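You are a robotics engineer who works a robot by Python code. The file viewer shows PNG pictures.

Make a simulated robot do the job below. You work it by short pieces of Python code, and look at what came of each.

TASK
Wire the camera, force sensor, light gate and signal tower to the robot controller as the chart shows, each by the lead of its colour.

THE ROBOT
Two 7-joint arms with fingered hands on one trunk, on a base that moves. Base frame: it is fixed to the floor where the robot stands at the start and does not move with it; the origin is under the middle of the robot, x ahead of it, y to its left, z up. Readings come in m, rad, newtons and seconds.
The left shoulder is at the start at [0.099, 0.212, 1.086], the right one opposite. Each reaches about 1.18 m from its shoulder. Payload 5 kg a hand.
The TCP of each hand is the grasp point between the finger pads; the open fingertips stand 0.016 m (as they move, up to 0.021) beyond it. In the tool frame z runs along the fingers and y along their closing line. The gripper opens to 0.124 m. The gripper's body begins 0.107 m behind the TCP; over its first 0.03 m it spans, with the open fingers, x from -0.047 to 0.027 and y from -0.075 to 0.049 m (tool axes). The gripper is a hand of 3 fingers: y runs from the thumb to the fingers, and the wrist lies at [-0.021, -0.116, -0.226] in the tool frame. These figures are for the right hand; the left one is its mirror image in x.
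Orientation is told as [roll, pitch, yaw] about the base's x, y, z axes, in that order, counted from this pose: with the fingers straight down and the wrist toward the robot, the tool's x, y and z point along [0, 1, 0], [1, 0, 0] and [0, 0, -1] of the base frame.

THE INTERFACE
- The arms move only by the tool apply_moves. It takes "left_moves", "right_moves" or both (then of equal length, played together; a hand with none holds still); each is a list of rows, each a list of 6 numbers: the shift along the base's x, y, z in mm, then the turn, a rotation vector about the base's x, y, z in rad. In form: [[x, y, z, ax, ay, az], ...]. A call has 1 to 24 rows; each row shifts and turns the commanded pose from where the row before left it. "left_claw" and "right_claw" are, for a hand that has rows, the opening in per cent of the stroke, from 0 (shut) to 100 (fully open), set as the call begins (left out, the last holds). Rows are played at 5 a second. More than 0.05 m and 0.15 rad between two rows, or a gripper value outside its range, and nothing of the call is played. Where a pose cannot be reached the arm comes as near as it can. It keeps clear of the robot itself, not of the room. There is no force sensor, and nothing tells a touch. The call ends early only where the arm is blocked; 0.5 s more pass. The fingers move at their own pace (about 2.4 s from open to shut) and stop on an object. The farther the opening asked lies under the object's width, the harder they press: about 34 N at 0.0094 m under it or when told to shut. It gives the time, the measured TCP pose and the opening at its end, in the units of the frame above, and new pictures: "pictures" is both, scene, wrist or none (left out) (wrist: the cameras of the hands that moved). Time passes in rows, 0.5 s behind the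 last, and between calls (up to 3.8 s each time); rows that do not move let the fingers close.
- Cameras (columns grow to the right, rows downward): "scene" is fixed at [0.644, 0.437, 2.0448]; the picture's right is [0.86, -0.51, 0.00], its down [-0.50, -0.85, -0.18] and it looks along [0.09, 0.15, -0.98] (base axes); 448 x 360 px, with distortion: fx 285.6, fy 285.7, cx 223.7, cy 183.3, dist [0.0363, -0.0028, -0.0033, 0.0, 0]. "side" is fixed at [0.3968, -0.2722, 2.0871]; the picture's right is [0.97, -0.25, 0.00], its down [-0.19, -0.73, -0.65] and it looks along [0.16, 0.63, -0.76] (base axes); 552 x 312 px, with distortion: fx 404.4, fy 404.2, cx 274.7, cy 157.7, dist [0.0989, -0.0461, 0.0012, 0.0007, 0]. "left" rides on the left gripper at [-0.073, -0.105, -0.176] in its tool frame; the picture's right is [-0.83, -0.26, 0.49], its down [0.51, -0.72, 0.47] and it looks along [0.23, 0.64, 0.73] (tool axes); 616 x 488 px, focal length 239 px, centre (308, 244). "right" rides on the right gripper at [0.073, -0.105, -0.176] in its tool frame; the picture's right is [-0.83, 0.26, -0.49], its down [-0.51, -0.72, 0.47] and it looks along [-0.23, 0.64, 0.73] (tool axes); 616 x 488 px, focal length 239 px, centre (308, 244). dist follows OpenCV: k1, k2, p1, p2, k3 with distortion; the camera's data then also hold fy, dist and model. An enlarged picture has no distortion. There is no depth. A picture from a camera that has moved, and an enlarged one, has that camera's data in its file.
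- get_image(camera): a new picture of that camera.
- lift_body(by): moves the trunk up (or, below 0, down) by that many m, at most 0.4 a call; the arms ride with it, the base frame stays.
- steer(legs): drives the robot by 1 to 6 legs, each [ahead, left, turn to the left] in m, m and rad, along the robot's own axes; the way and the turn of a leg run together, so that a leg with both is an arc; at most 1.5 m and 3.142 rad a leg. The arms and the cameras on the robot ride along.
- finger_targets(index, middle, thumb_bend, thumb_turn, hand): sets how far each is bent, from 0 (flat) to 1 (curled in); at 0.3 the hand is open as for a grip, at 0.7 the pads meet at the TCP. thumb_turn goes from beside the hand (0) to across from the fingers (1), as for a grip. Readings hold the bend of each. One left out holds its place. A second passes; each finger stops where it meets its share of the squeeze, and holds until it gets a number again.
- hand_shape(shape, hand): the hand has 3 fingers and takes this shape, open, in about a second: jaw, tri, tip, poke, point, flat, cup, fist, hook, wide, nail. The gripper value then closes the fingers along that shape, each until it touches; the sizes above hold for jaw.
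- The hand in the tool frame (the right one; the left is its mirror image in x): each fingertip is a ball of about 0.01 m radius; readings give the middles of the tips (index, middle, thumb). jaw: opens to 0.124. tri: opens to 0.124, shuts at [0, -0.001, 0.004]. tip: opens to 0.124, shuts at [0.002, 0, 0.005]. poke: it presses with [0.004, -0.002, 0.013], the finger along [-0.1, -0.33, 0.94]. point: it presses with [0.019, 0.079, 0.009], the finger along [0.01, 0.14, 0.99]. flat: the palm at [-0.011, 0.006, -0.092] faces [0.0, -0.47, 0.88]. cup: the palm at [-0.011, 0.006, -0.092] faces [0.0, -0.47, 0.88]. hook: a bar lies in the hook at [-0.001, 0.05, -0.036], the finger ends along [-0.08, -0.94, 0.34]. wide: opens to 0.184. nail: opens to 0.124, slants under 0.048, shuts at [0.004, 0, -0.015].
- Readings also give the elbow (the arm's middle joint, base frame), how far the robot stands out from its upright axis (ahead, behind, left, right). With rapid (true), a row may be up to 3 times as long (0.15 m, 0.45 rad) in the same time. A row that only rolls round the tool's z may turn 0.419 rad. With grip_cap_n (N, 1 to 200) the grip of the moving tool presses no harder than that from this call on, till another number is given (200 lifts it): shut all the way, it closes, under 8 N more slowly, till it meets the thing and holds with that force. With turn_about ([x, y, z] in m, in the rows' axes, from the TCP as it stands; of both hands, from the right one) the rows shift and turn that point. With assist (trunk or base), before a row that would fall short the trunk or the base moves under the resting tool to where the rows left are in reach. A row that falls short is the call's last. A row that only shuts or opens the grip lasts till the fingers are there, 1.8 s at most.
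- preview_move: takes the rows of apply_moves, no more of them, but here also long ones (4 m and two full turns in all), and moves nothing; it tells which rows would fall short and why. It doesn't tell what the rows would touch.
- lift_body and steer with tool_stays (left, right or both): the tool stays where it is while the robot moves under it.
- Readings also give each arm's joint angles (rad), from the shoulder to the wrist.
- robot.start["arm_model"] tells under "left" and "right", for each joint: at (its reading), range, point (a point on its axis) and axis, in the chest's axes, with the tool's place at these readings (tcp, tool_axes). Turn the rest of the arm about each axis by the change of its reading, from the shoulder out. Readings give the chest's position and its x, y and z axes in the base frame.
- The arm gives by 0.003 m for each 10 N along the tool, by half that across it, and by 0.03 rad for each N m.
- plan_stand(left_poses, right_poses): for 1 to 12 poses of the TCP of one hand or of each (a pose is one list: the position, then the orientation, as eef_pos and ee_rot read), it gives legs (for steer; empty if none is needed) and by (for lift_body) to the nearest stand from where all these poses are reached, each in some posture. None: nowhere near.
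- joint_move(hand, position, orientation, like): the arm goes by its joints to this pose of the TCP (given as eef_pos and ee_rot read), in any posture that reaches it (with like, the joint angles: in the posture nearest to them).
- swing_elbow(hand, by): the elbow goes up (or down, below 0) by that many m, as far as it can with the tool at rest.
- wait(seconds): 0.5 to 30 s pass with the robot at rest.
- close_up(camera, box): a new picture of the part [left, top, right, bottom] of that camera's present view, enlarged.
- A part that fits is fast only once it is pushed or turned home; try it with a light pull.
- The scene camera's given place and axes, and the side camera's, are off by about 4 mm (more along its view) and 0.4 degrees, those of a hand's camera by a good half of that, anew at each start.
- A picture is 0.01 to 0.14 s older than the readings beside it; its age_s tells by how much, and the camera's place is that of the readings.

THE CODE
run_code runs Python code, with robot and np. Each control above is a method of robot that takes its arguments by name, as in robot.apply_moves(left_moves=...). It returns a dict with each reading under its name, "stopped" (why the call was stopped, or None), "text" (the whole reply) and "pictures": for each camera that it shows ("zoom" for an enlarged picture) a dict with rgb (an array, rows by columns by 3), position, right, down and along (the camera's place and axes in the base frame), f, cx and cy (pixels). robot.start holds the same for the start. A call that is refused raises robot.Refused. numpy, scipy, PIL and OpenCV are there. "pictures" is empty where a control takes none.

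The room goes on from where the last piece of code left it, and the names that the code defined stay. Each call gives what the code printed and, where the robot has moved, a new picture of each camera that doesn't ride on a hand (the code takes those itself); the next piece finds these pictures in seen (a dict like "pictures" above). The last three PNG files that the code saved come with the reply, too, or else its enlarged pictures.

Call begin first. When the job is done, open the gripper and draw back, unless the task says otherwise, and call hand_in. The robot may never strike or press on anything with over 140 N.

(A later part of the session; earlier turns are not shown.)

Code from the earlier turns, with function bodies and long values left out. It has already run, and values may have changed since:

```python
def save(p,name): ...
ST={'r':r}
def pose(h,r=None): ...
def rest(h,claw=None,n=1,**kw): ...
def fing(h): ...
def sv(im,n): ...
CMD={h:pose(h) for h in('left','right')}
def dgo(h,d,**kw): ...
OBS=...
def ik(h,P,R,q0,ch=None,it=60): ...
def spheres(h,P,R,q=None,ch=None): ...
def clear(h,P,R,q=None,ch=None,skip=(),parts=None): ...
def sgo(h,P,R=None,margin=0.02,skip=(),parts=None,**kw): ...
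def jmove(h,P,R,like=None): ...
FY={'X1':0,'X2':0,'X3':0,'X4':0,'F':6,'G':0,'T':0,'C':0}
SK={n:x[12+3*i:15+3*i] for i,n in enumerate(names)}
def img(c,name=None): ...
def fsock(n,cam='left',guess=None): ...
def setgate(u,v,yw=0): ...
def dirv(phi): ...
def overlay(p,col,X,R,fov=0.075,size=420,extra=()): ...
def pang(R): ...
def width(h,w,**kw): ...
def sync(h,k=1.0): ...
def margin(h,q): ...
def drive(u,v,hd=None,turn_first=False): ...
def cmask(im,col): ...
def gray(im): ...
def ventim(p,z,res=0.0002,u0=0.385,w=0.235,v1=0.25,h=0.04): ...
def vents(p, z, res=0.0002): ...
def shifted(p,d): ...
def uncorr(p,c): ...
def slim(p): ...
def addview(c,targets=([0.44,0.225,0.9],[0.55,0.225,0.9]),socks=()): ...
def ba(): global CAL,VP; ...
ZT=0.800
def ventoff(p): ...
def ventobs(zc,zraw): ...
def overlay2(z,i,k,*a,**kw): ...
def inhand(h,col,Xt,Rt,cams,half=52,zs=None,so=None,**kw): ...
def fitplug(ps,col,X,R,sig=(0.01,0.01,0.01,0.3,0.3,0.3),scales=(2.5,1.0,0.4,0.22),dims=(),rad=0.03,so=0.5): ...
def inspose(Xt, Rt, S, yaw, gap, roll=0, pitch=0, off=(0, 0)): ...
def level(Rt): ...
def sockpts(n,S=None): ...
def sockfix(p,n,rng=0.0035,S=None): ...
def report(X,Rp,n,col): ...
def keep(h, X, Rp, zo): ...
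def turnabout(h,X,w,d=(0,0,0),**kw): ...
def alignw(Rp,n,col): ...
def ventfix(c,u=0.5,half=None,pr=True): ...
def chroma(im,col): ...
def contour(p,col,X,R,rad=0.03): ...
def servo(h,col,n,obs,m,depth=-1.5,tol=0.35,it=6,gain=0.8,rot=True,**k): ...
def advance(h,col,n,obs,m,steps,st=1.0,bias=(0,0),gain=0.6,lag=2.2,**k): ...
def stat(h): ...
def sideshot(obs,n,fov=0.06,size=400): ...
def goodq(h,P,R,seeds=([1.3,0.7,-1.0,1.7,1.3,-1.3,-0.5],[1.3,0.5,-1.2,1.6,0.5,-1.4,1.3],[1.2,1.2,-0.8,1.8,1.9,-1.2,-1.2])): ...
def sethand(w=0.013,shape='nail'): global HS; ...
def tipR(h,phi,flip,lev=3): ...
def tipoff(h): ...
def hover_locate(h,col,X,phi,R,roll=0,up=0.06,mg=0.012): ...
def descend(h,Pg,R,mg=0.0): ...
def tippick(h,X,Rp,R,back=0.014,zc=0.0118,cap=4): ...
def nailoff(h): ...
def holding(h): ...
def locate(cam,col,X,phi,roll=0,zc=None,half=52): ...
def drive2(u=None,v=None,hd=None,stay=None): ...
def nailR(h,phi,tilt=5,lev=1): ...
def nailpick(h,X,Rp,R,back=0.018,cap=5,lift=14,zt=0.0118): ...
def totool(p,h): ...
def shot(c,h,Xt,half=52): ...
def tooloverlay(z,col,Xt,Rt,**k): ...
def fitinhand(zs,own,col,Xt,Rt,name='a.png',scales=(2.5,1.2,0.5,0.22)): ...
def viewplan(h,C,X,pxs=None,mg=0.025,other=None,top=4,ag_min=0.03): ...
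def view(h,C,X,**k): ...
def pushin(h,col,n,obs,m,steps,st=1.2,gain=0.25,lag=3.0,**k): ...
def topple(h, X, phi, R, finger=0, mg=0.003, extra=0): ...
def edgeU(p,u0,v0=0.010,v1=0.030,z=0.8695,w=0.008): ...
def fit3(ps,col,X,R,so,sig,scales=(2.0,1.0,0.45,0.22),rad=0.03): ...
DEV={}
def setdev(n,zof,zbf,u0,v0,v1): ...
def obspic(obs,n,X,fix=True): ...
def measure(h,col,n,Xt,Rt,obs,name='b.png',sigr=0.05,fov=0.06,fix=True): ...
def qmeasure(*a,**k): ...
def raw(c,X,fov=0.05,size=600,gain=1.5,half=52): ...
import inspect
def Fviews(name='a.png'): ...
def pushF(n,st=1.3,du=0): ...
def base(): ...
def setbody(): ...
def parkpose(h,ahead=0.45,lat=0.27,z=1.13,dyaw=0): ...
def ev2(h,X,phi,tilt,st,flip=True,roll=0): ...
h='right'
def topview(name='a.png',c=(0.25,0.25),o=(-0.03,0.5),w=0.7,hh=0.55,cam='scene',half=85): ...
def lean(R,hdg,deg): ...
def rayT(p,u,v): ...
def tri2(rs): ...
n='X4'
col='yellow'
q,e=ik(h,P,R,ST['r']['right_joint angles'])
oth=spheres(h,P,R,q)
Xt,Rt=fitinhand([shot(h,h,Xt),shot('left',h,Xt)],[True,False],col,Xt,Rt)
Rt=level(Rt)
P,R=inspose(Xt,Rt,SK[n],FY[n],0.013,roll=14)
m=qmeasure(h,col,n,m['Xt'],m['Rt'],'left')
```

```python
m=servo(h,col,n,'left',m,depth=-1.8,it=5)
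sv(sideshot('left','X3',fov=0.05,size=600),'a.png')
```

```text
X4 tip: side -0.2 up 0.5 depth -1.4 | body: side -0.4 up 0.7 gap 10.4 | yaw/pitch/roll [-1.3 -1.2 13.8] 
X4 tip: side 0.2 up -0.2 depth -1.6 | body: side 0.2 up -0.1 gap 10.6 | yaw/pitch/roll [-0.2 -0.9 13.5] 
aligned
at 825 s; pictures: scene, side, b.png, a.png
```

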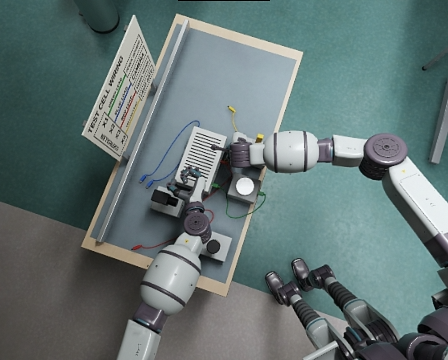

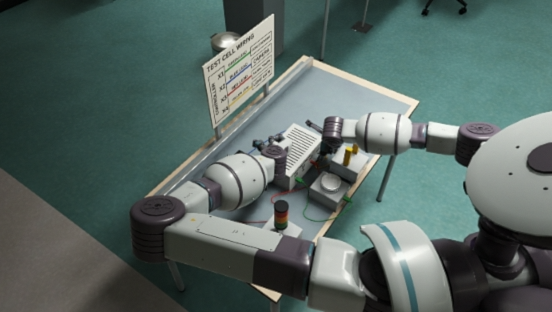

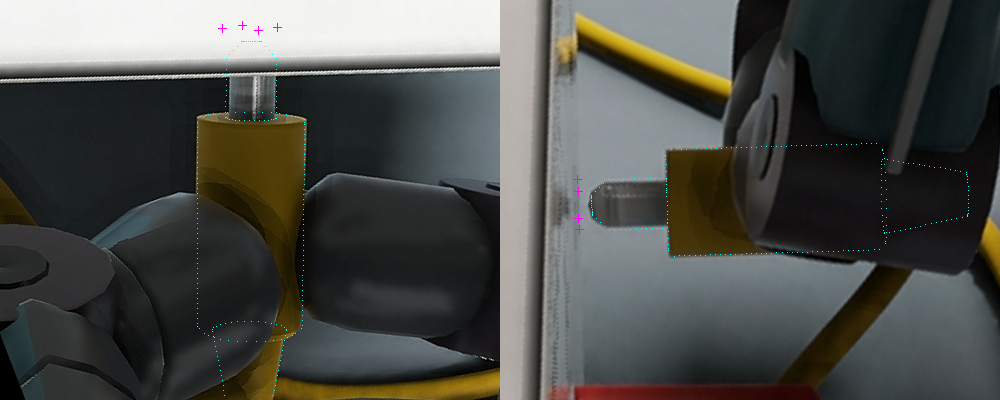

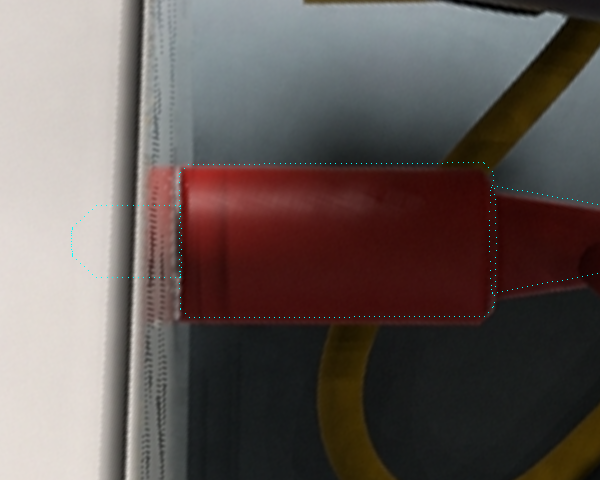

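```python
m=advance(h,col,n,'left',m,6,bias=(0,-0.2))
```

```text
X4 tip: side 0.1 up -0.1 depth -1.4 | body: side 0.1 up 0.0 gap 10.4 | yaw/pitch/roll [ 0.1 -1.  13.5] 
    lag 0.8 Xt [18.8 -2.3 -6.4] tips [[5.4, 11.3, -12.6], [3.1, -13.9, -15.9]]
X4 tip: side -0.2 up -0.0 depth -0.6 | body: side -0.1 up 0.1 gap 9.6 | yaw/pitch/roll [ 0.2 -0.9 13.5] 
    lag 0.9 Xt [18.3 -2.6 -5.8] tips [[5.4, 11.3, -12.6], [3.1, -13.9, -15.9]]
X4 tip: side -0.3 up -0.2 depth 0.3 | body: side -0.2 up -0.0 gap 8.7 | yaw/pitch/roll [ 0.4 -1.1 13.5] 
    lag 1.0 Xt [19.3 -1.  -5.2] tips [[5.4, 11.3, -12.6], [3.1, -13.9, -15.9]]
X4 tip: side -0.2 up -0.2 depth 1.0 | body: side -0.0 up 0.0 gap 8.0 | yaw/pitch/roll [ 0.9 -1.3 13.5] 
    lag 1.4 Xt [19.2 -3.2 -5.9] tips [[5.4, 11.3, -12.6], [3.1, -13.9, -15.9]]
X4 tip: side -0.0 up -0.7 depth 1.4 | body: side 0.2 up -0.5 gap 7.6 | yaw/pitch/roll [ 1.2 -1.6 13.5] 
    lag 1.9 Xt [17.8 -2.7 -6.8] tips [[5.2, 10.6, -13.9], [1.9, -13.6, -15.8]]
X4 tip: side 0.1 up -0.5 depth 2.0 | body: side 0.2 up -0.3 gap 7.0 | yaw/pitch/roll [ 0.7 -0.9 13.5] 
    lag 2.3 Xt [18.9 -0.8 -6.9] tips [[5.9, 10.4, -13.0], [1.9, -13.6, -15.8]]
at 828 s; pictures: scene, side, b.png
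```

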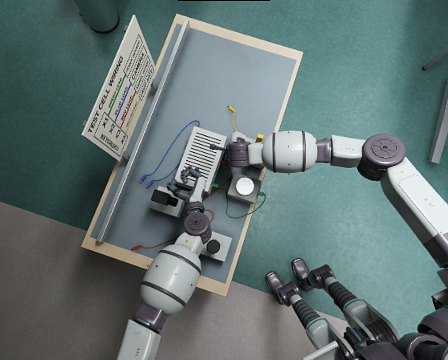

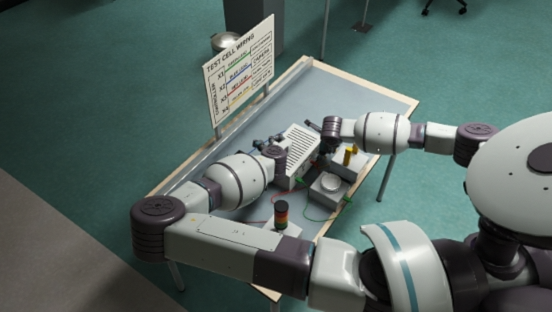

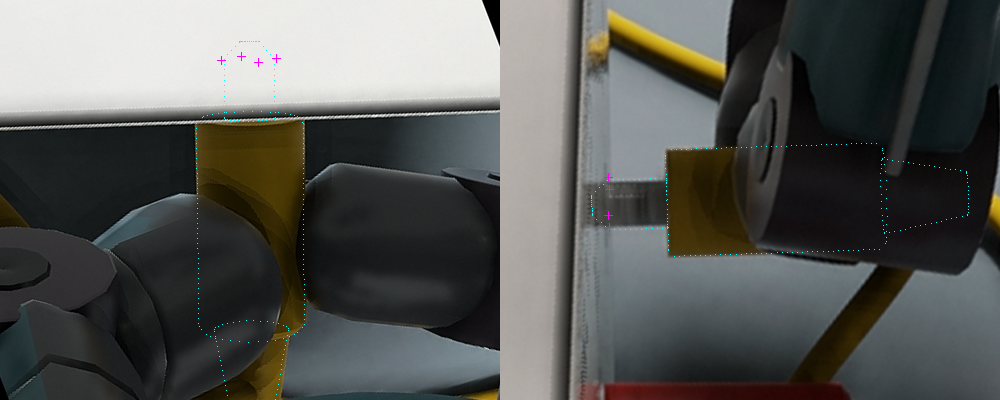

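```python
m=pushin(h,col,n,'left',m,3,st=1.0,lag=2.5)
rest(h,0,2,grip_cap_n=22)
m=qmeasure(h,col,n,m['Xt'],m['Rt'],'left')
```

```text
X4 tip: side -0.2 up -0.3 depth 2.3 | body: side 0.1 up -0.2 gap 6.7 | yaw/pitch/roll [ 1.9 -0.5 13.4] 
    lag 0.7 Xt [19.5 -1.7 -5.5] meas-cmd [ 0.1 -2.   0.5]
X4 tip: side -0.2 up -0.3 depth 2.4 | body: side 0.2 up -0.2 gap 6.6 | yaw/pitch/roll [ 2.2 -0.5 13.5] 
    lag 1.6 Xt [17.3 -2.  -5.9] meas-cmd [ 0.7 -0.6  0.3]
X4 tip: side -0.2 up -0.3 depth 3.2 | body: side 0.2 up -0.2 gap 5.8 | yaw/pitch/roll [ 2.4 -0.6 13.5] 
    lag 1.8 Xt [18.  -1.7 -6.1] meas-cmd [ 0.5 -2.5 -0. ]
X4 tip: side -0.2 up -0.6 depth 3.8 | body: side 0.5 up -0.6 gap 5.2 | yaw/pitch/roll [ 4.5 -0.  13.6]
at 830 s; pictures: scene, side, b.png
```

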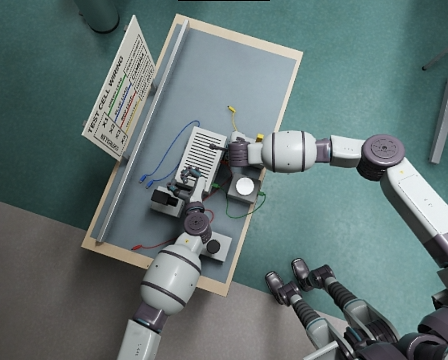

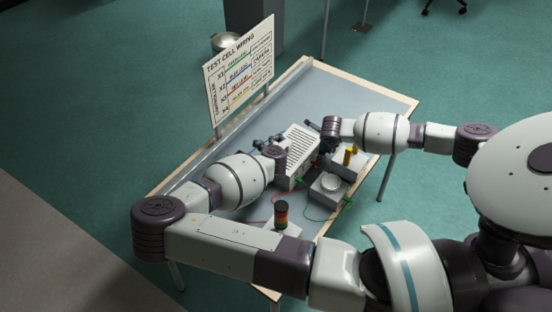

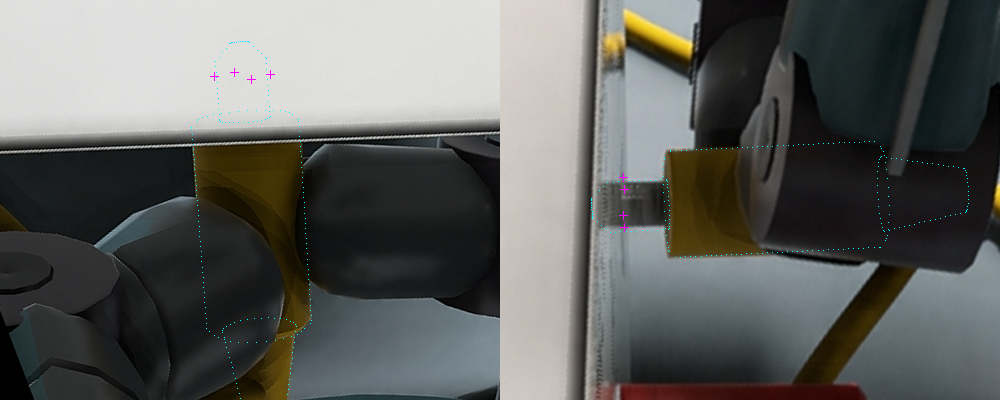

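```python
turnabout(h,m['X']-m['R'][:,0]*0.016,np.array([0,0,-np.radians(5)]),np.array([-1.0,0,0]),step=0.002,astep=0.03,settle=1,quiet=True)
m=qmeasure(h,col,n,m['Xt'],m['Rt'],'left')
m=pushin(h,col,n,'left',m,3,st=1.2,lag=3.5,gain=0.35)
```

```text
X4 tip: side -0.1 up -0.7 depth 3.9 | body: side 0.1 up -0.7 gap 5.1 | yaw/pitch/roll [ 1.1 -0.5 13.7] 
X4 tip: side 0.2 up -0.9 depth 4.1 | body: side 0.3 up -1.0 gap 4.9 | yaw/pitch/roll [ 0.6  0.5 13.5] 
    lag 0.9 Xt [17.8 -3.1 -5.9] meas-cmd [ 1.3 -2.4 -0.7]
X4 tip: side -0.5 up -0.5 depth 4.4 | body: side -0.2 up -0.6 gap 4.6 | yaw/pitch/roll [ 2.   0.8 13.5] 
    lag 1.9 Xt [16.6 -3.  -7.7] meas-cmd [ 2.2 -2.6 -1.2]
X4 tip: side -0.6 up -0.4 depth 4.5 | body: side -0.3 up -0.6 gap 4.5 | yaw/pitch/roll [ 2.2  1.1 13.5] 
    lag 2.9 Xt [16.9 -3.1 -7.8] meas-cmd [ 2.5 -3.9 -1.4]
at 832 s; pictures: scene, side, b.png
```

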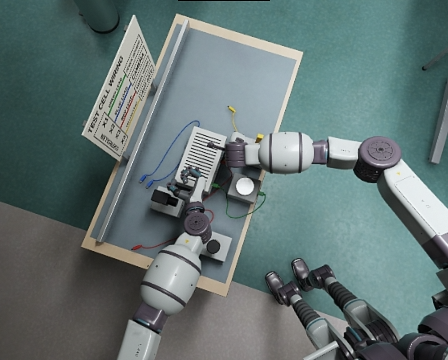

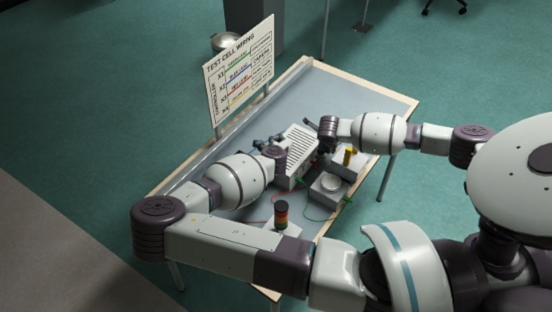

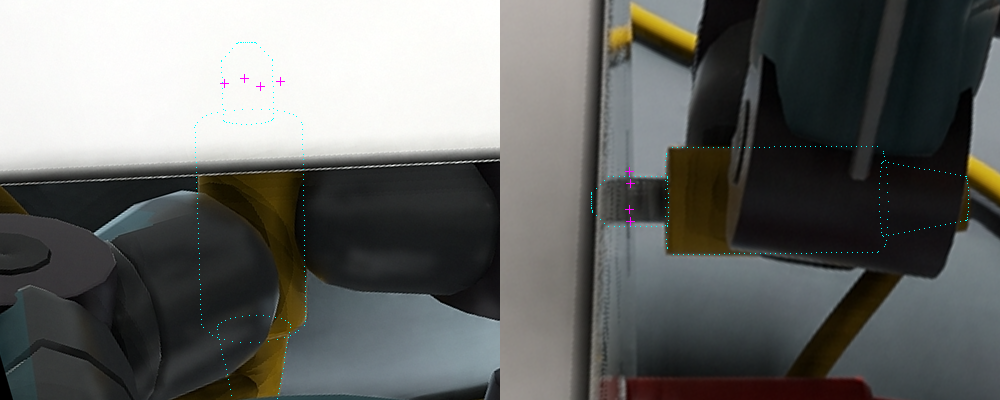

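```python
def pushX(h,obs,n,k,st=1.2,du=0,dz=0,fov=0.06):
    ims=[]
    for j in range(k):
        dgo(h,dirv(FY[n]+90)*st+(np.array([du,0,dz]) if j==0 else 0),step=0.002,quiet=True)
        print(j,'meas-cmd',((pose(h)[0]-CMD[h][0])*1000).round(1),pose(h)[0].round(4),np.round(np.array(ST['r'][h+'_fingertips'])[[0,2]]*1000,1).tolist())
        ims.append(raw(obs,SK[n]+[0,-0.015,0],fov=fov,size=400,gain=1.3))
    sv(np.hstack(ims),'a.png')
pushX(h,'left',n,3,du=0.6)
```

```text
0 meas-cmd [ 2.6 -2.7 -0. ] [0.5819 0.1809 0.8357] [[9.1, 9.8, -12.6], [-1.4, -13.1, -16.7]]
1 meas-cmd [ 3.1 -4.4 -0. ] [0.5824 0.1804 0.8357] [[9.1, 9.8, -12.6], [-1.4, -13.1, -16.7]]
2 meas-cmd [ 2.1 -3.5 -0.1] [0.5815 0.1825 0.8356] [[9.1, 9.8, -12.6], [-1.4, -13.1, -16.7]]
at 834 s; pictures: scene, side, a.png
```

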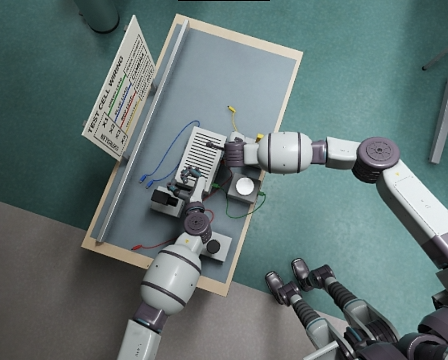

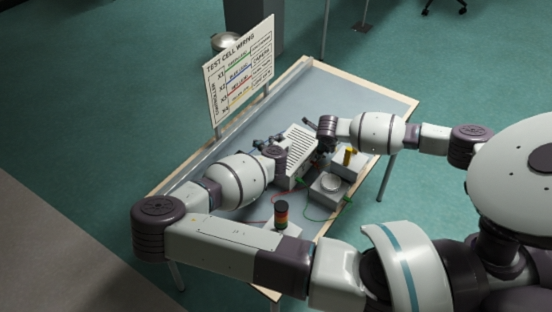

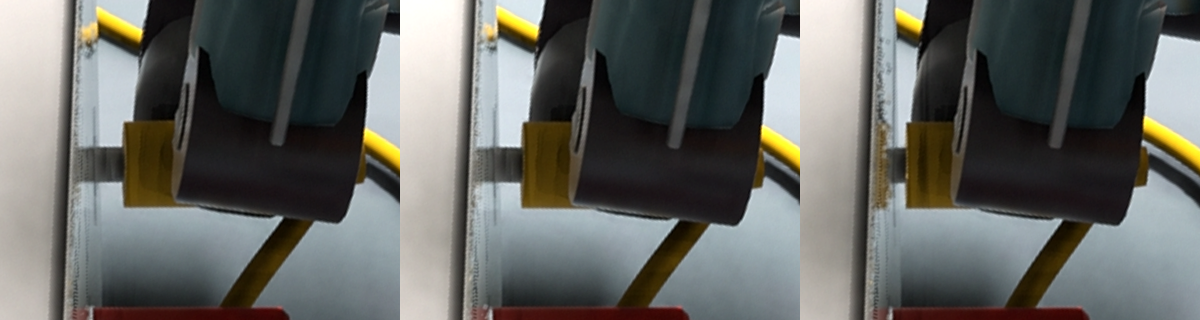

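```python
pushX(h,'left',n,3,st=1.0,du=0.5)
```

```text
0 meas-cmd [ 2.1 -3.3  0.7] [0.5819 0.1837 0.8364] [[9.1, 9.8, -12.6], [-1.4, -13.1, -16.7]]
1 meas-cmd [ 2.1 -3.7  0.6] [0.5819 0.1843 0.8363] [[9.1, 9.8, -12.6], [-1.4, -13.1, -16.7]]
2 meas-cmd [ 2.1 -4.8 -0.1] [0.582  0.1842 0.8356] [[9.1, 9.8, -12.6], [-1.4, -13.1, -16.7]]
at 835 s; pictures: scene, side, a.png
```

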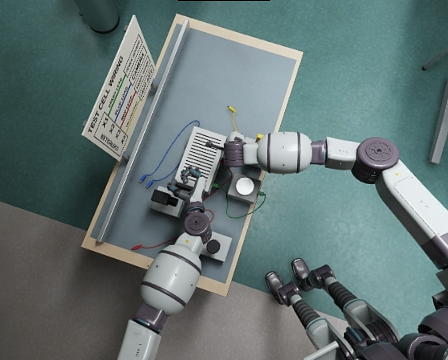

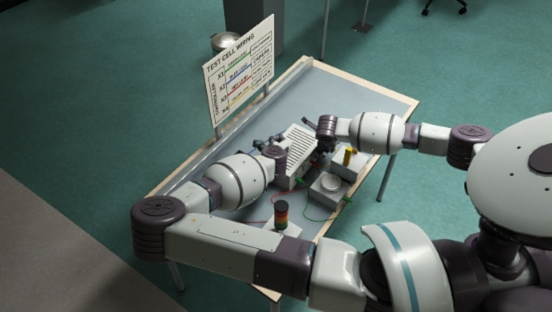

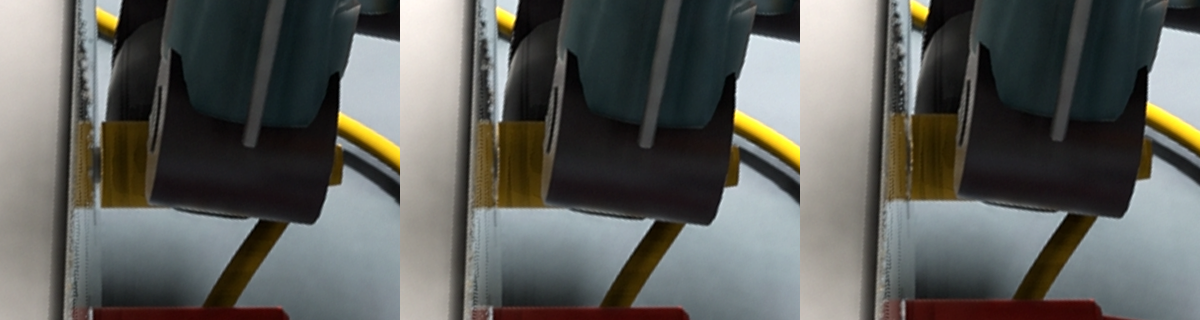

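```python
def release(h,n,obs,back=6.5,w=0.021,up=30):
    ims=[]
    for d in (-back*0.6,-back*0.4):
        dgo(h,dirv(FY[n]+90)*d,step=0.002,quiet=True);print('meas-cmd',((pose(h)[0]-CMD[h][0])*1000).round(1),pose(h)[0].round(4))
    ims.append(raw(obs,SK[n]+[0,-0.015,0],fov=0.06,size=500,gain=1.3))
    dgo(h,dirv(FY[n]+90)*1.5,step=0.002,quiet=True)
    width(h,w);dgo(h,[0,-1,up*0.5],step=0.004,quiet=True);dgo(h,[0,-2,up*0.5],step=0.006,quiet=True)
    ims.append(raw(obs,SK[n]+[0,-0.015,0],fov=0.06,size=500,gain=1.3));sv(np.hstack(ims),'a.png')
release(h,n,'left',back=7)
sv(np.hstack([sideshot('left','X4',fov=0.05,size=400),sideshot('left','X3',fov=0.05,size=400),sideshot('left','X1',fov=0.05,size=400)]),'b.png')
```

```text
meas-cmd [ 0.7  0.3 -0. ] [0.5805 0.1851 0.8357]
meas-cmd [ 0.7  2.6 -0.4] [0.5805 0.1846 0.8353]
at 840 s; pictures: scene, side, a.png, b.png
```

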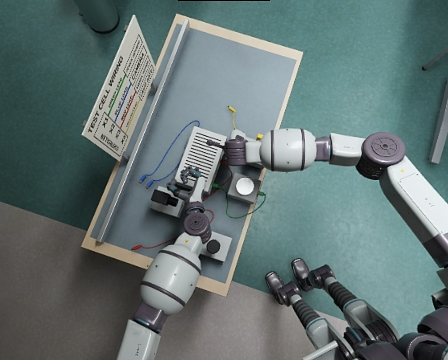

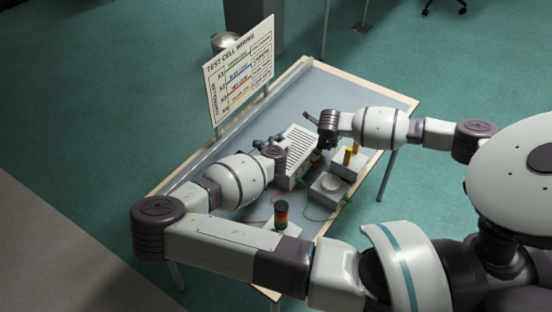

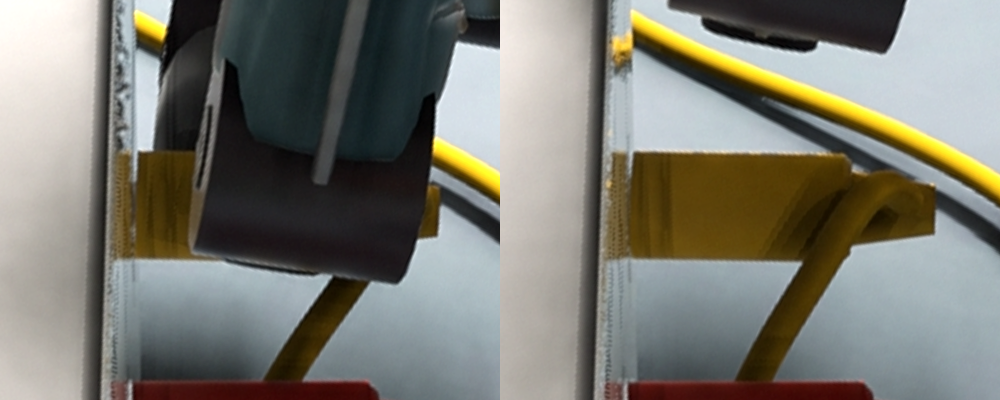

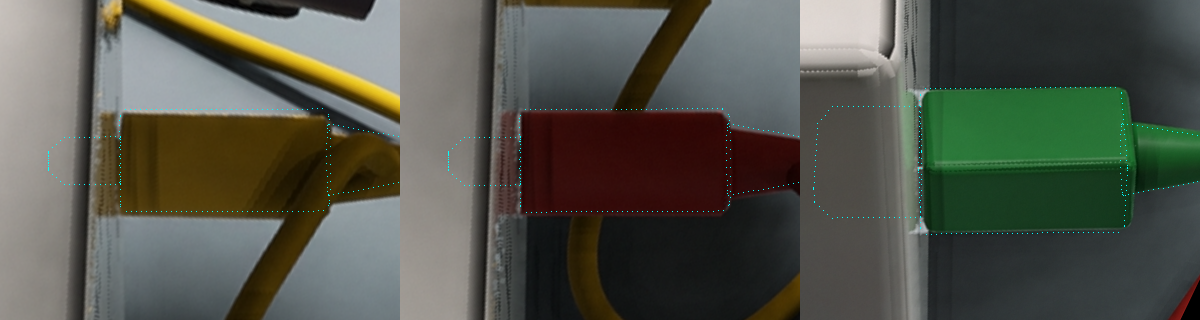

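```python
OBS['pX4']=('box',[0.583,0.182,0.845],[0.006,0.018,0.006],0)
dgo(h,[0,-3,40],step=0.01,quiet=True);sgo(h,CMD[h][0]+[0,0,0.12],margin=0.005,quiet=True)
width(h,0.023);sethand(0.023,'nail')
for st in [(0.084,-0.445,44),(0.2,-0.43,35),(0.25,-0.43,40),(0.3,-0.43,30),(0.35,-0.43,40)]:
    print(st,ev2('right',[0.787,0.233,0.81],75,6,st),ev2('right',[0.612,-0.012,0.845],90,6,st))
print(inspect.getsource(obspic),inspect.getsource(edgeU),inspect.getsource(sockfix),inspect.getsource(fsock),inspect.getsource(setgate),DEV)
topview(c=(0.72,0.2),o=(0.45,0.45),w=0.6,hh=0.55)
```

```text
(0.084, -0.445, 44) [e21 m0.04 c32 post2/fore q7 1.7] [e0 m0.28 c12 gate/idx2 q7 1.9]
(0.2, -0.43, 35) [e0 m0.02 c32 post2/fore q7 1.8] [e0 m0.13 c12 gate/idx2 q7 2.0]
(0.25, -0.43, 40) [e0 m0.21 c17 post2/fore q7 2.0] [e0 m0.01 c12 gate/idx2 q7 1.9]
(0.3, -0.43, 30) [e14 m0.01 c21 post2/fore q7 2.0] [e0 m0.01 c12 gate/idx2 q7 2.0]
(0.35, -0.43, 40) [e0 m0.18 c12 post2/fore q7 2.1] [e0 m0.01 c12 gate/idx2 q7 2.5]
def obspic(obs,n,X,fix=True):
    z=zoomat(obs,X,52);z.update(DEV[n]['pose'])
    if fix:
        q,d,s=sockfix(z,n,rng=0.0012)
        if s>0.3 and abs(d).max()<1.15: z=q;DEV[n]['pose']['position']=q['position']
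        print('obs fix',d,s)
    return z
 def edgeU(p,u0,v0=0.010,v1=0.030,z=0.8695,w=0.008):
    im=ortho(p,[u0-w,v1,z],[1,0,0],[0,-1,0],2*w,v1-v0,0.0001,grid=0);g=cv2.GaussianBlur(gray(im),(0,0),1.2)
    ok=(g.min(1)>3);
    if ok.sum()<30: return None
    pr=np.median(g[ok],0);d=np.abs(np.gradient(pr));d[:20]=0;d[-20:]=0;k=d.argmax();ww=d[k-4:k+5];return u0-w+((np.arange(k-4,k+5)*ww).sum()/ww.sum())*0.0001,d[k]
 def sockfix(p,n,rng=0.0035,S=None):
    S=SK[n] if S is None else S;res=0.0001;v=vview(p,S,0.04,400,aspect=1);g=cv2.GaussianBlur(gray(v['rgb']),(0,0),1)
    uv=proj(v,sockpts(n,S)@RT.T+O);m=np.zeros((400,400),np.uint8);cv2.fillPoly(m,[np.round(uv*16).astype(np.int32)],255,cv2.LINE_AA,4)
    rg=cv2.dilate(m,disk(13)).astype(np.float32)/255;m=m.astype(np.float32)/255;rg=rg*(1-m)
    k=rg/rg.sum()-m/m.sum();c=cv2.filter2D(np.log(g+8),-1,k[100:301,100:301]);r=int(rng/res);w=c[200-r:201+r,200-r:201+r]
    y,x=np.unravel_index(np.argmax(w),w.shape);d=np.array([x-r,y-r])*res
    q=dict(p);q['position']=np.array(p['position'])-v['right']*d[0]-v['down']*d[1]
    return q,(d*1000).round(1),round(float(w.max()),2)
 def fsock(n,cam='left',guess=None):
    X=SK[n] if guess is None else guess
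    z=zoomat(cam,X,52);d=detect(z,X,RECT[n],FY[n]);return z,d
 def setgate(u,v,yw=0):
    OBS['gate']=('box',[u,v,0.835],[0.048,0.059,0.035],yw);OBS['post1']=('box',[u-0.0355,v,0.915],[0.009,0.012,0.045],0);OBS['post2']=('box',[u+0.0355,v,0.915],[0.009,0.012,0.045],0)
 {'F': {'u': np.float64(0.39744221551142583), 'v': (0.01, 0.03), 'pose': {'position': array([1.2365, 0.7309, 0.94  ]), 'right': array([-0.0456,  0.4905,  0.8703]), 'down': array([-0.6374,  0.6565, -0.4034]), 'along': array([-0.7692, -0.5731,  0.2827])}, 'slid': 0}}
at 843 s; pictures: scene, side, a.png
```

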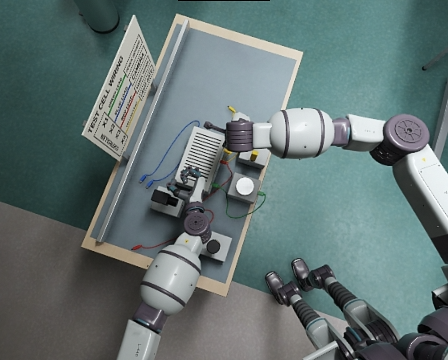

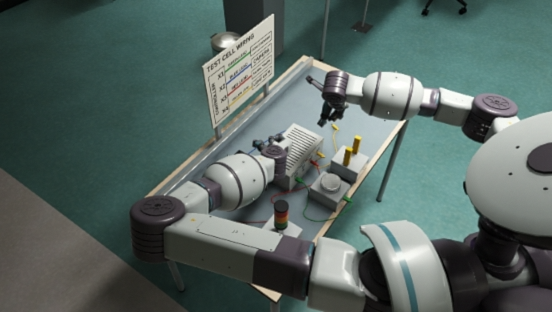

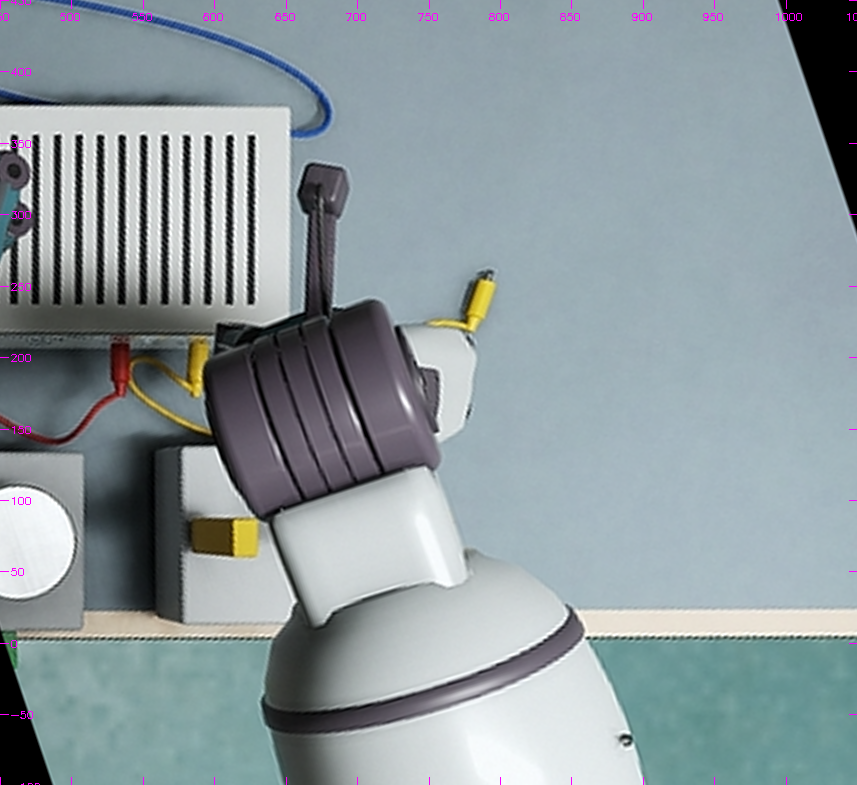

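```python
sethand(0.03,'nail')
sgo('left',CMD['left'][0]+[-0.05,0,0.10],quiet=True)
P,R=parkpose('left',0.62,0.40,1.16);print(P)
try: sgo('left',P,R)
except RuntimeError as e:
    print(e);sgo('left',CMD['left'][0]+[-0.15,-0.02,0.05]);jmove('left',P,R,goodq('left',P,R)[0])
P,R=parkpose('right',0.66,0.15,1.14,-10);sgo('right',P,R)
drive(-0.2,-0.47);drive(-0.35,-0.25,35,turn_first=True)
sv(np.zeros((8,8,3),np.uint8),'a.png')
```

```text
[0.2531 0.2728 1.16  ]
left at [0.2545 0.2751 1.1594] err mm [ 1.3  2.3 -0.6] rot deg [-0.   -0.08 -0.06] w 0.0318 q [ 2.02  1.41 -1.69  2.11  1.19 -1.13  0.79]
right at [ 0.6646 -0.0938  1.1413] err mm [1.3 1.8 1.3] rot deg [-0.27 -0.11 -0.03] w 0.0224 q [ 1.85  0.87 -1.53  2.12  0.97 -1.52  1.42]
drive [-0.2041 -0.4757  0.    ] 43.740358570589216
drive [-0.35   -0.2598  0.    ] 34.00007605336521
at 862 s; pictures: scene, side, a.png
```

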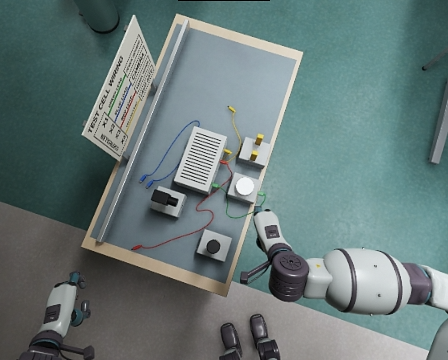

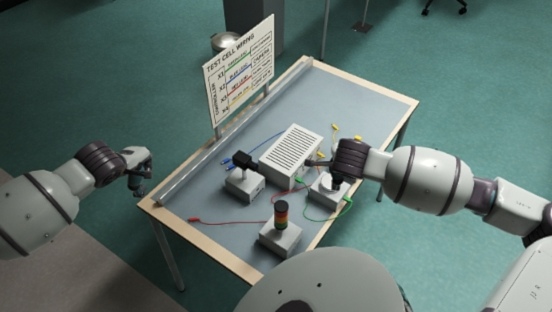

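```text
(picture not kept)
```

```python
print(pose('left')[0])
sgo('left',[-0.30,0.45,1.16],quiet=True)
h='right';sethand(0.023,'nail');R2=np.array([0.061,0.433,0.8064]);R=nailR(h,130,6)
sgo(h,[0.15,0.2,1.12],R)
X,Rp,z=hover_locate(h,'red',R2,130,R)
sv(overlay(z,'red',X,Rp,fov=0.09,size=700),'a.png')
phi=pang(Rp)[0];R=nailR(h,phi,6);Xp=X-dirv(phi)*0.018;Xp[2]=ZT+0.0145;Pg=Xp-R@nailoff(h)
q,e=ik(h,Pg,R,ST['r'][h+'_joint angles']);print(clear(h,Pg,R,q,skip=('table',)),e,q)
```

```text
[-0.0537  0.4215  1.1591]
right at [0.1497 0.2033 1.1199] err mm [-0.3  3.3 -0.1] rot deg [-0.03  0.15 -0.15] w 0.0224 q [ 1.78  0.45 -1.52  1.94  0.9  -1.4   1.45]
right at [0.0837 0.4062 0.8598] err mm [ 0.3 -0.1  2.1] rot deg [-0.2   0.17 -0.16] w 0.0224 q [ 1.45 -0.04 -1.64  1.25  0.58 -1.15  1.45]
red [0.0624 0.4303 0.8064] [131.  -0.  -0.] (195, 0.85)
(0.0351, 'col', 'fore') 3.206409994034348e-05 [ 1.3877 -0.0839 -1.6732  1.1288  0.5284 -1.0503  1.4476]
at 872 s; pictures: scene, side, a.png
```

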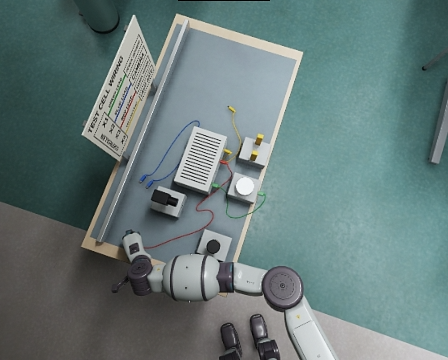

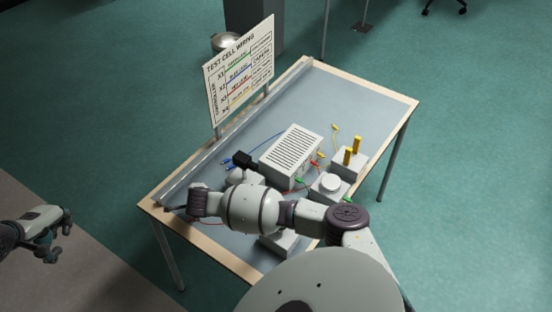

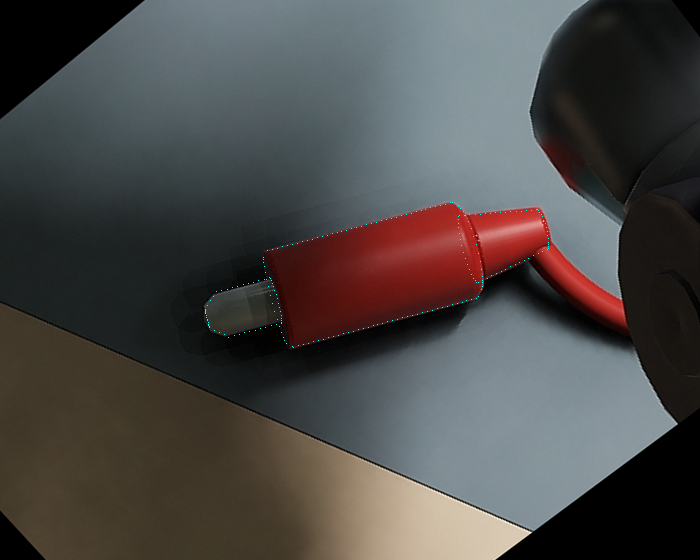

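```python
col='red';n='T'
Xp=nailpick(h,X,Rp,R,back=0.0185)
Rg=R.copy();Rp0=Rp.copy()
rest(h,0,3,grip_cap_n=12);fing(h)
Xt=np.array([0.0215,-0.003,-0.008]);Rt=level(Rg.T@Rp0)
Xt,Rt=fitinhand([shot(h,h,Xt)],[True],col,Xt,Rt)
sethand(0.013,'nail')
b,hd=base()
for st in [(b[0],b[1],hd),(-0.45,-0.25,30),(-0.45,-0.35,35),(-0.35,-0.42,42)]:
    print(st,ev2('right',[0.1826,0.03,0.845],90,8,st))
```

```text
clear at grip (0.0814, 'rail', 'idx2')
check right (0.0348, 'col', 'fore') ikerr 0.0000 arms (0.257, 'cam', 'idx1') q [ 1.39 -0.08 -1.67  1.13  0.53 -1.05  1.45]
right at [0.0755 0.4138 0.7975] err mm [-1.2 -1.4 -1. ] rot deg [-0.18 -0.12 -0.07] w 0.0224 q [ 1.34 -0.08 -1.6   1.13  0.48 -1.08  1.4 ]
touch 1 -1.6 [0.8103 0.8126]
nail 0.0045 [0.74, 0.99, 0.5, 1.0] [[0.0055, 0.0109, -0.0145], [-0.0118, -0.0038, -0.0675], [0.0032, -0.0155, -0.0159]]
nail 0.0047 [0.74, 1.0, 0.5, 1.0] [[0.0055, 0.0114, -0.0143], [-0.0115, -0.0032, -0.0692], [0.0028, -0.0154, -0.0171]]
nail 0.0047 [0.74, 1.0, 0.5, 1.0] [[0.0066, 0.0109, -0.0133], [-0.0121, -0.0032, -0.0703], [0.0035, -0.0148, -0.0175]]
[23.2409 -3.3409 -7.4872] (120, 0.59, array([0., 0.]))
[[ 0.9834 -0.0029  0.1813]
 [-0.0029 -1.     -0.0001]
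 [ 0.1813 -0.0004 -0.9834]]
(np.float64(-0.3501691920522266), np.float64(-0.2596224122403357), np.float64(34.00007605336521)) [e0 m0.32 c10 tower/idx2 q7 1.9]
(-0.45, -0.25, 30) [e0 m0.50 c10 tower/idx2 q7 1.8]
(-0.45, -0.35, 35) [e0 m0.47 c10 tower/idx2 q7 1.8]
(-0.35, -0.42, 42) [e0 m0.31 c10 tower/idx2 q7 1.9]
at 879 s; pictures: scene, side, a.png
```

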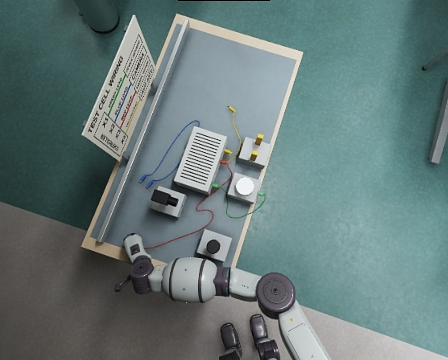

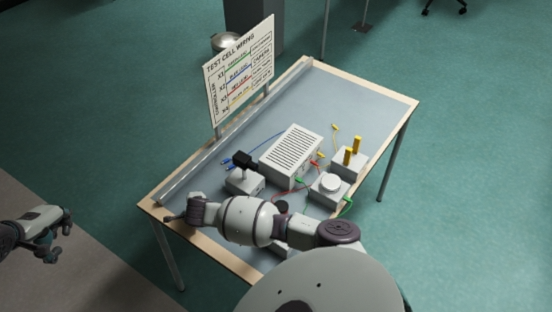

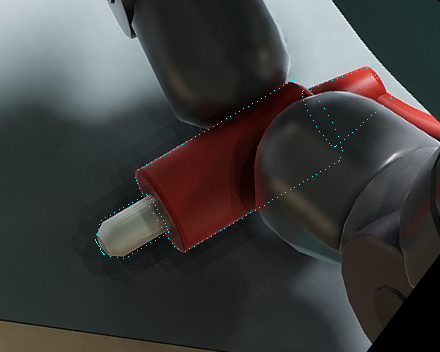

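```python
sgo(h,CMD[h][0]+[0.01,-0.02,0.08],margin=0.005,quiet=True,step=0.015)
sgo(h,[0.17,0.25,0.99],nailR(h,115,6),quiet=True,step=0.015)
sgo(h,[0.29,0.18,1.0],nailR(h,100,6),quiet=True,step=0.015)
sgo(h,[0.30,0.03,0.97],nailR(h,95,6),quiet=True,step=0.015)
sgo(h,[0.29,-0.04,0.90],nailR(h,92,6),quiet=True,step=0.015)
sgo(h,[0.19,-0.05,0.87],nailR(h,90,8),step=0.012,settle=2)
fing(h);save(img(h),'b.png')
topview(c=(0.25,0.15),o=(-0.03,0.4),w=0.7,hh=0.55)
```

```text
right at [ 0.1883 -0.0499  0.8701] err mm [-1.7  0.1  0.1] rot deg [0.02 0.08 0.25] w 0.0039 q [ 1.2   0.8  -1.5   2.2   0.33 -1.67  2.01]
nail 0.0039 [0.75, 1.0, 0.5, 1.0] [[0.0069, 0.0114, -0.0138], [-0.0123, -0.0027, -0.0711], [0.0042, -0.0151, -0.0159]]
at 893 s; pictures: scene, side, b.png, a.png
```

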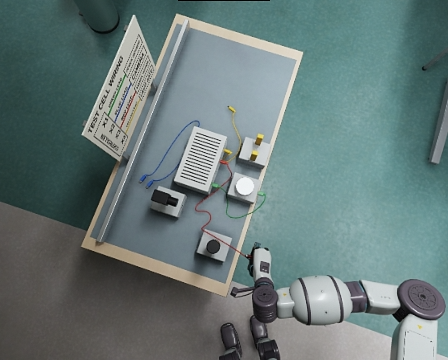

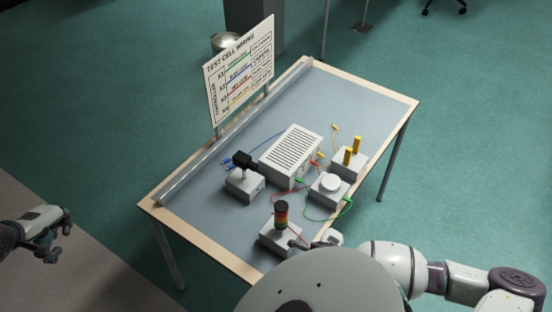

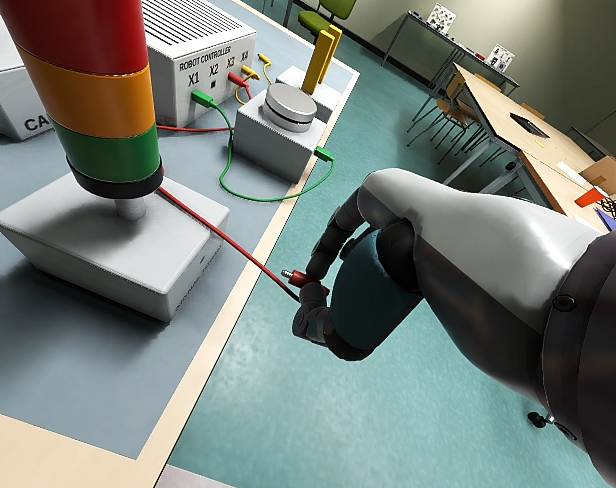

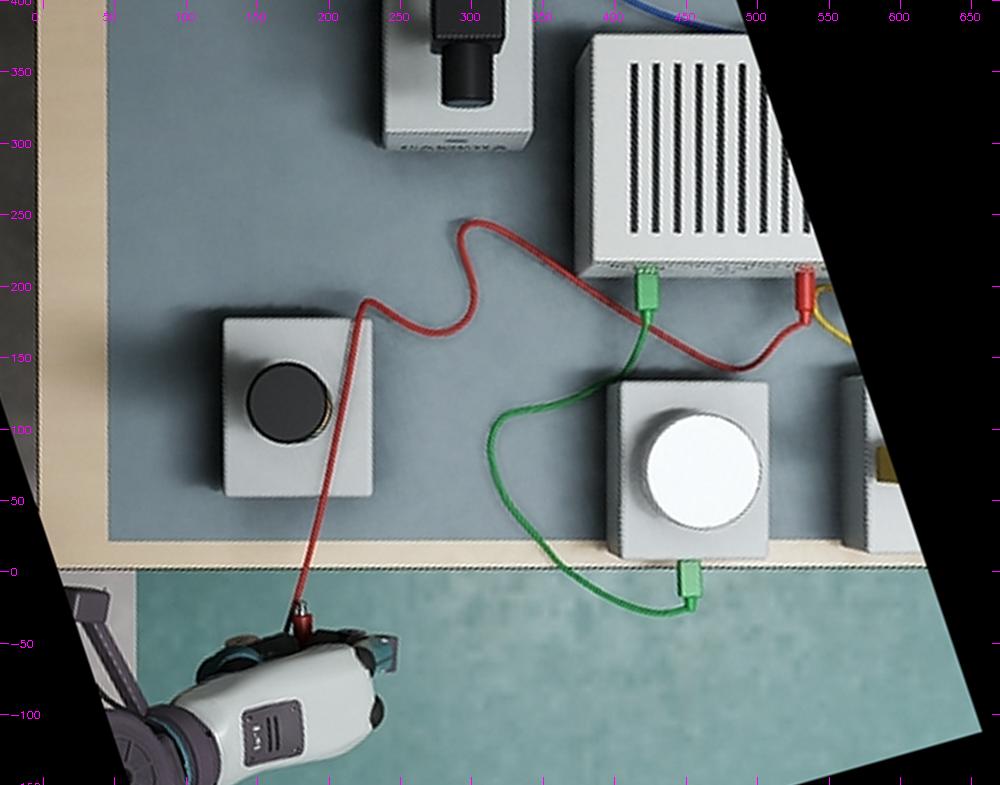

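```python
sgo(h,[0.30,-0.03,0.93],nailR(h,95,6),quiet=True,step=0.012)
sgo(h,[0.40,-0.01,0.96],nailR(h,95,6),quiet=True,step=0.012)
sgo(h,[0.36,-0.07,0.90],nailR(h,95,6),quiet=True,step=0.012)
topview('b.png',c=(0.25,0.15),o=(-0.03,0.4),w=0.7,hh=0.55)
```

```text
at 900 s; pictures: scene, side, b.png
```

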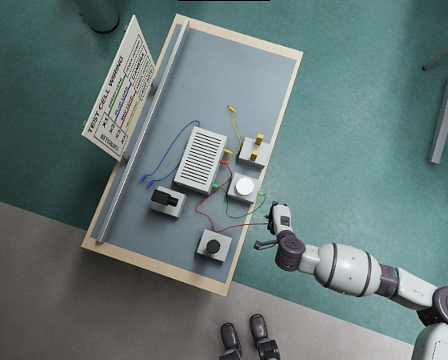

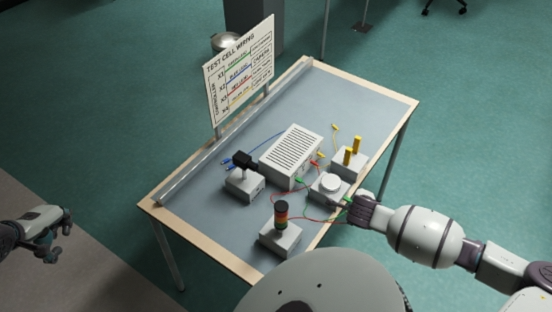

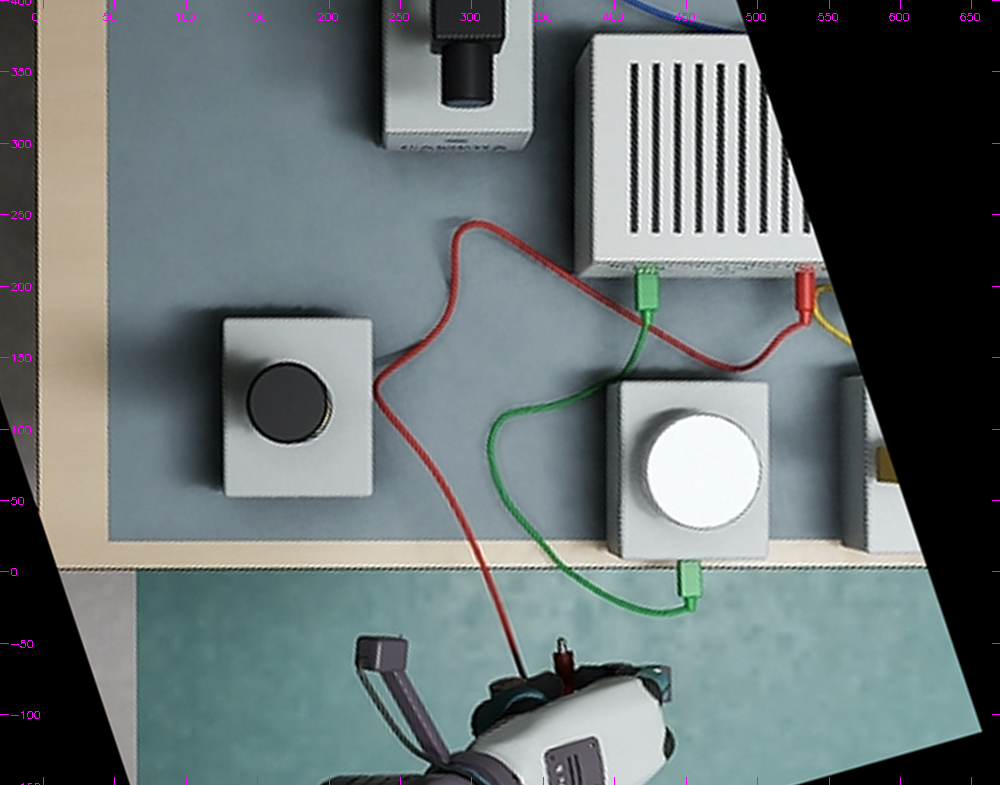

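```python
sgo(h,[0.30,-0.07,0.85],nailR(h,92,6),quiet=True,step=0.012,margin=0.012)
rest(h,0,3,grip_cap_n=16);fing(h)
P,R=inspose(Xt,level(Rt),SK[n],0,0.085);sgo(h,P,R,step=0.01,settle=2,margin=0.012)
P0,R0_=inspose(Xt,level(Rt),SK[n],0,0.0);q,e=ik(h,P0,R0_,ST['r']['right_joint angles']);oth=spheres(h,P0,R0_,q);print(clear(h,P0,R0_,q))
sethand(0.03,'nail')
for C in ([-0.1,0.0,0.93],[-0.15,-0.02,0.95],[-0.1,0.01,0.88],[-0.05,0.01,0.9],[-0.2,-0.02,0.95]):
    pl=viewplan('left',C,SK[n],other=oth,top=2);print(C,[(round(p[0],2),p[1],p[2],p[6],p[7]) for p in pl])
sethand(0.013,'nail')
sv(np.hstack([raw(h,SK[n],fov=0.06,size=600),raw(h,SK[n]+[0,-0.03,0],fov=0.25,size=600,half=150)]),'a.png')
```

```text
nail 0.0038 [0.75, 1.0, 0.5, 1.0] [[0.0059, 0.0108, -0.0143], [-0.0123, -0.0027, -0.0711], [0.0049, -0.015, -0.0165]]
right at [ 0.185  -0.0582  0.8343] err mm [-0.8 -1.5  0.7] rot deg [-0.19 -0.29  0.19] w 0.0038 q [ 1.13  0.83 -1.5   2.17  0.26 -1.59  2.05]
(0.0062, 'tower', 'idx1')
[-0.1, 0.0, 0.93] [(np.float64(0.57), (316, 110), 60, (0.0453, 'tower', 'idx2'), (0.039, 'mid', 'cam')), (np.float64(0.57), (316, 110), 40, (0.0317, 'table', 'tips'), (0.064, 'palm', 'cam'))]
[-0.15, -0.02, 0.95] [(np.float64(0.48), (316, 110), 40, (0.0555, 'table', 'idx1'), (0.086, 'mid', 'cam')), (np.float64(0.47), (316, 110), 60, (0.0927, 'table', 'idx1'), (0.056, 'mid', 'cam'))]
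[-0.1, 0.01, 0.88] [(np.float64(0.53), (316, 110), 60, (0.033, 'tower', 'idx2'), (0.061, 'mid', 'cam')), (np.float64(0.49), (316, 110), 80, (0.0451, 'tower', 'idx2'), (0.035, 'mid', 'cam'))]
[-0.05, 0.01, 0.9] [(np.float64(0.39), (496, 180), 40, (0.0557, 'col', 'idx2'), (0.032, 'idx4', 'cam')), (np.float64(0.24), (496, 300), 20, (0.0466, 'tower', 'tips'), (0.039, 'idx4', 'cam'))]
[-0.2, -0.02, 0.95] [(np.float64(0.41), (316, 110), 40, (0.0713, 'table', 'idx1'), (0.121, 'mid', 'cam')), (np.float64(0.38), (316, 110), 60, (0.103, 'table', 'idx1'), (0.098, 'mid', 'cam'))]
at 906 s; pictures: scene, side, a.png
```

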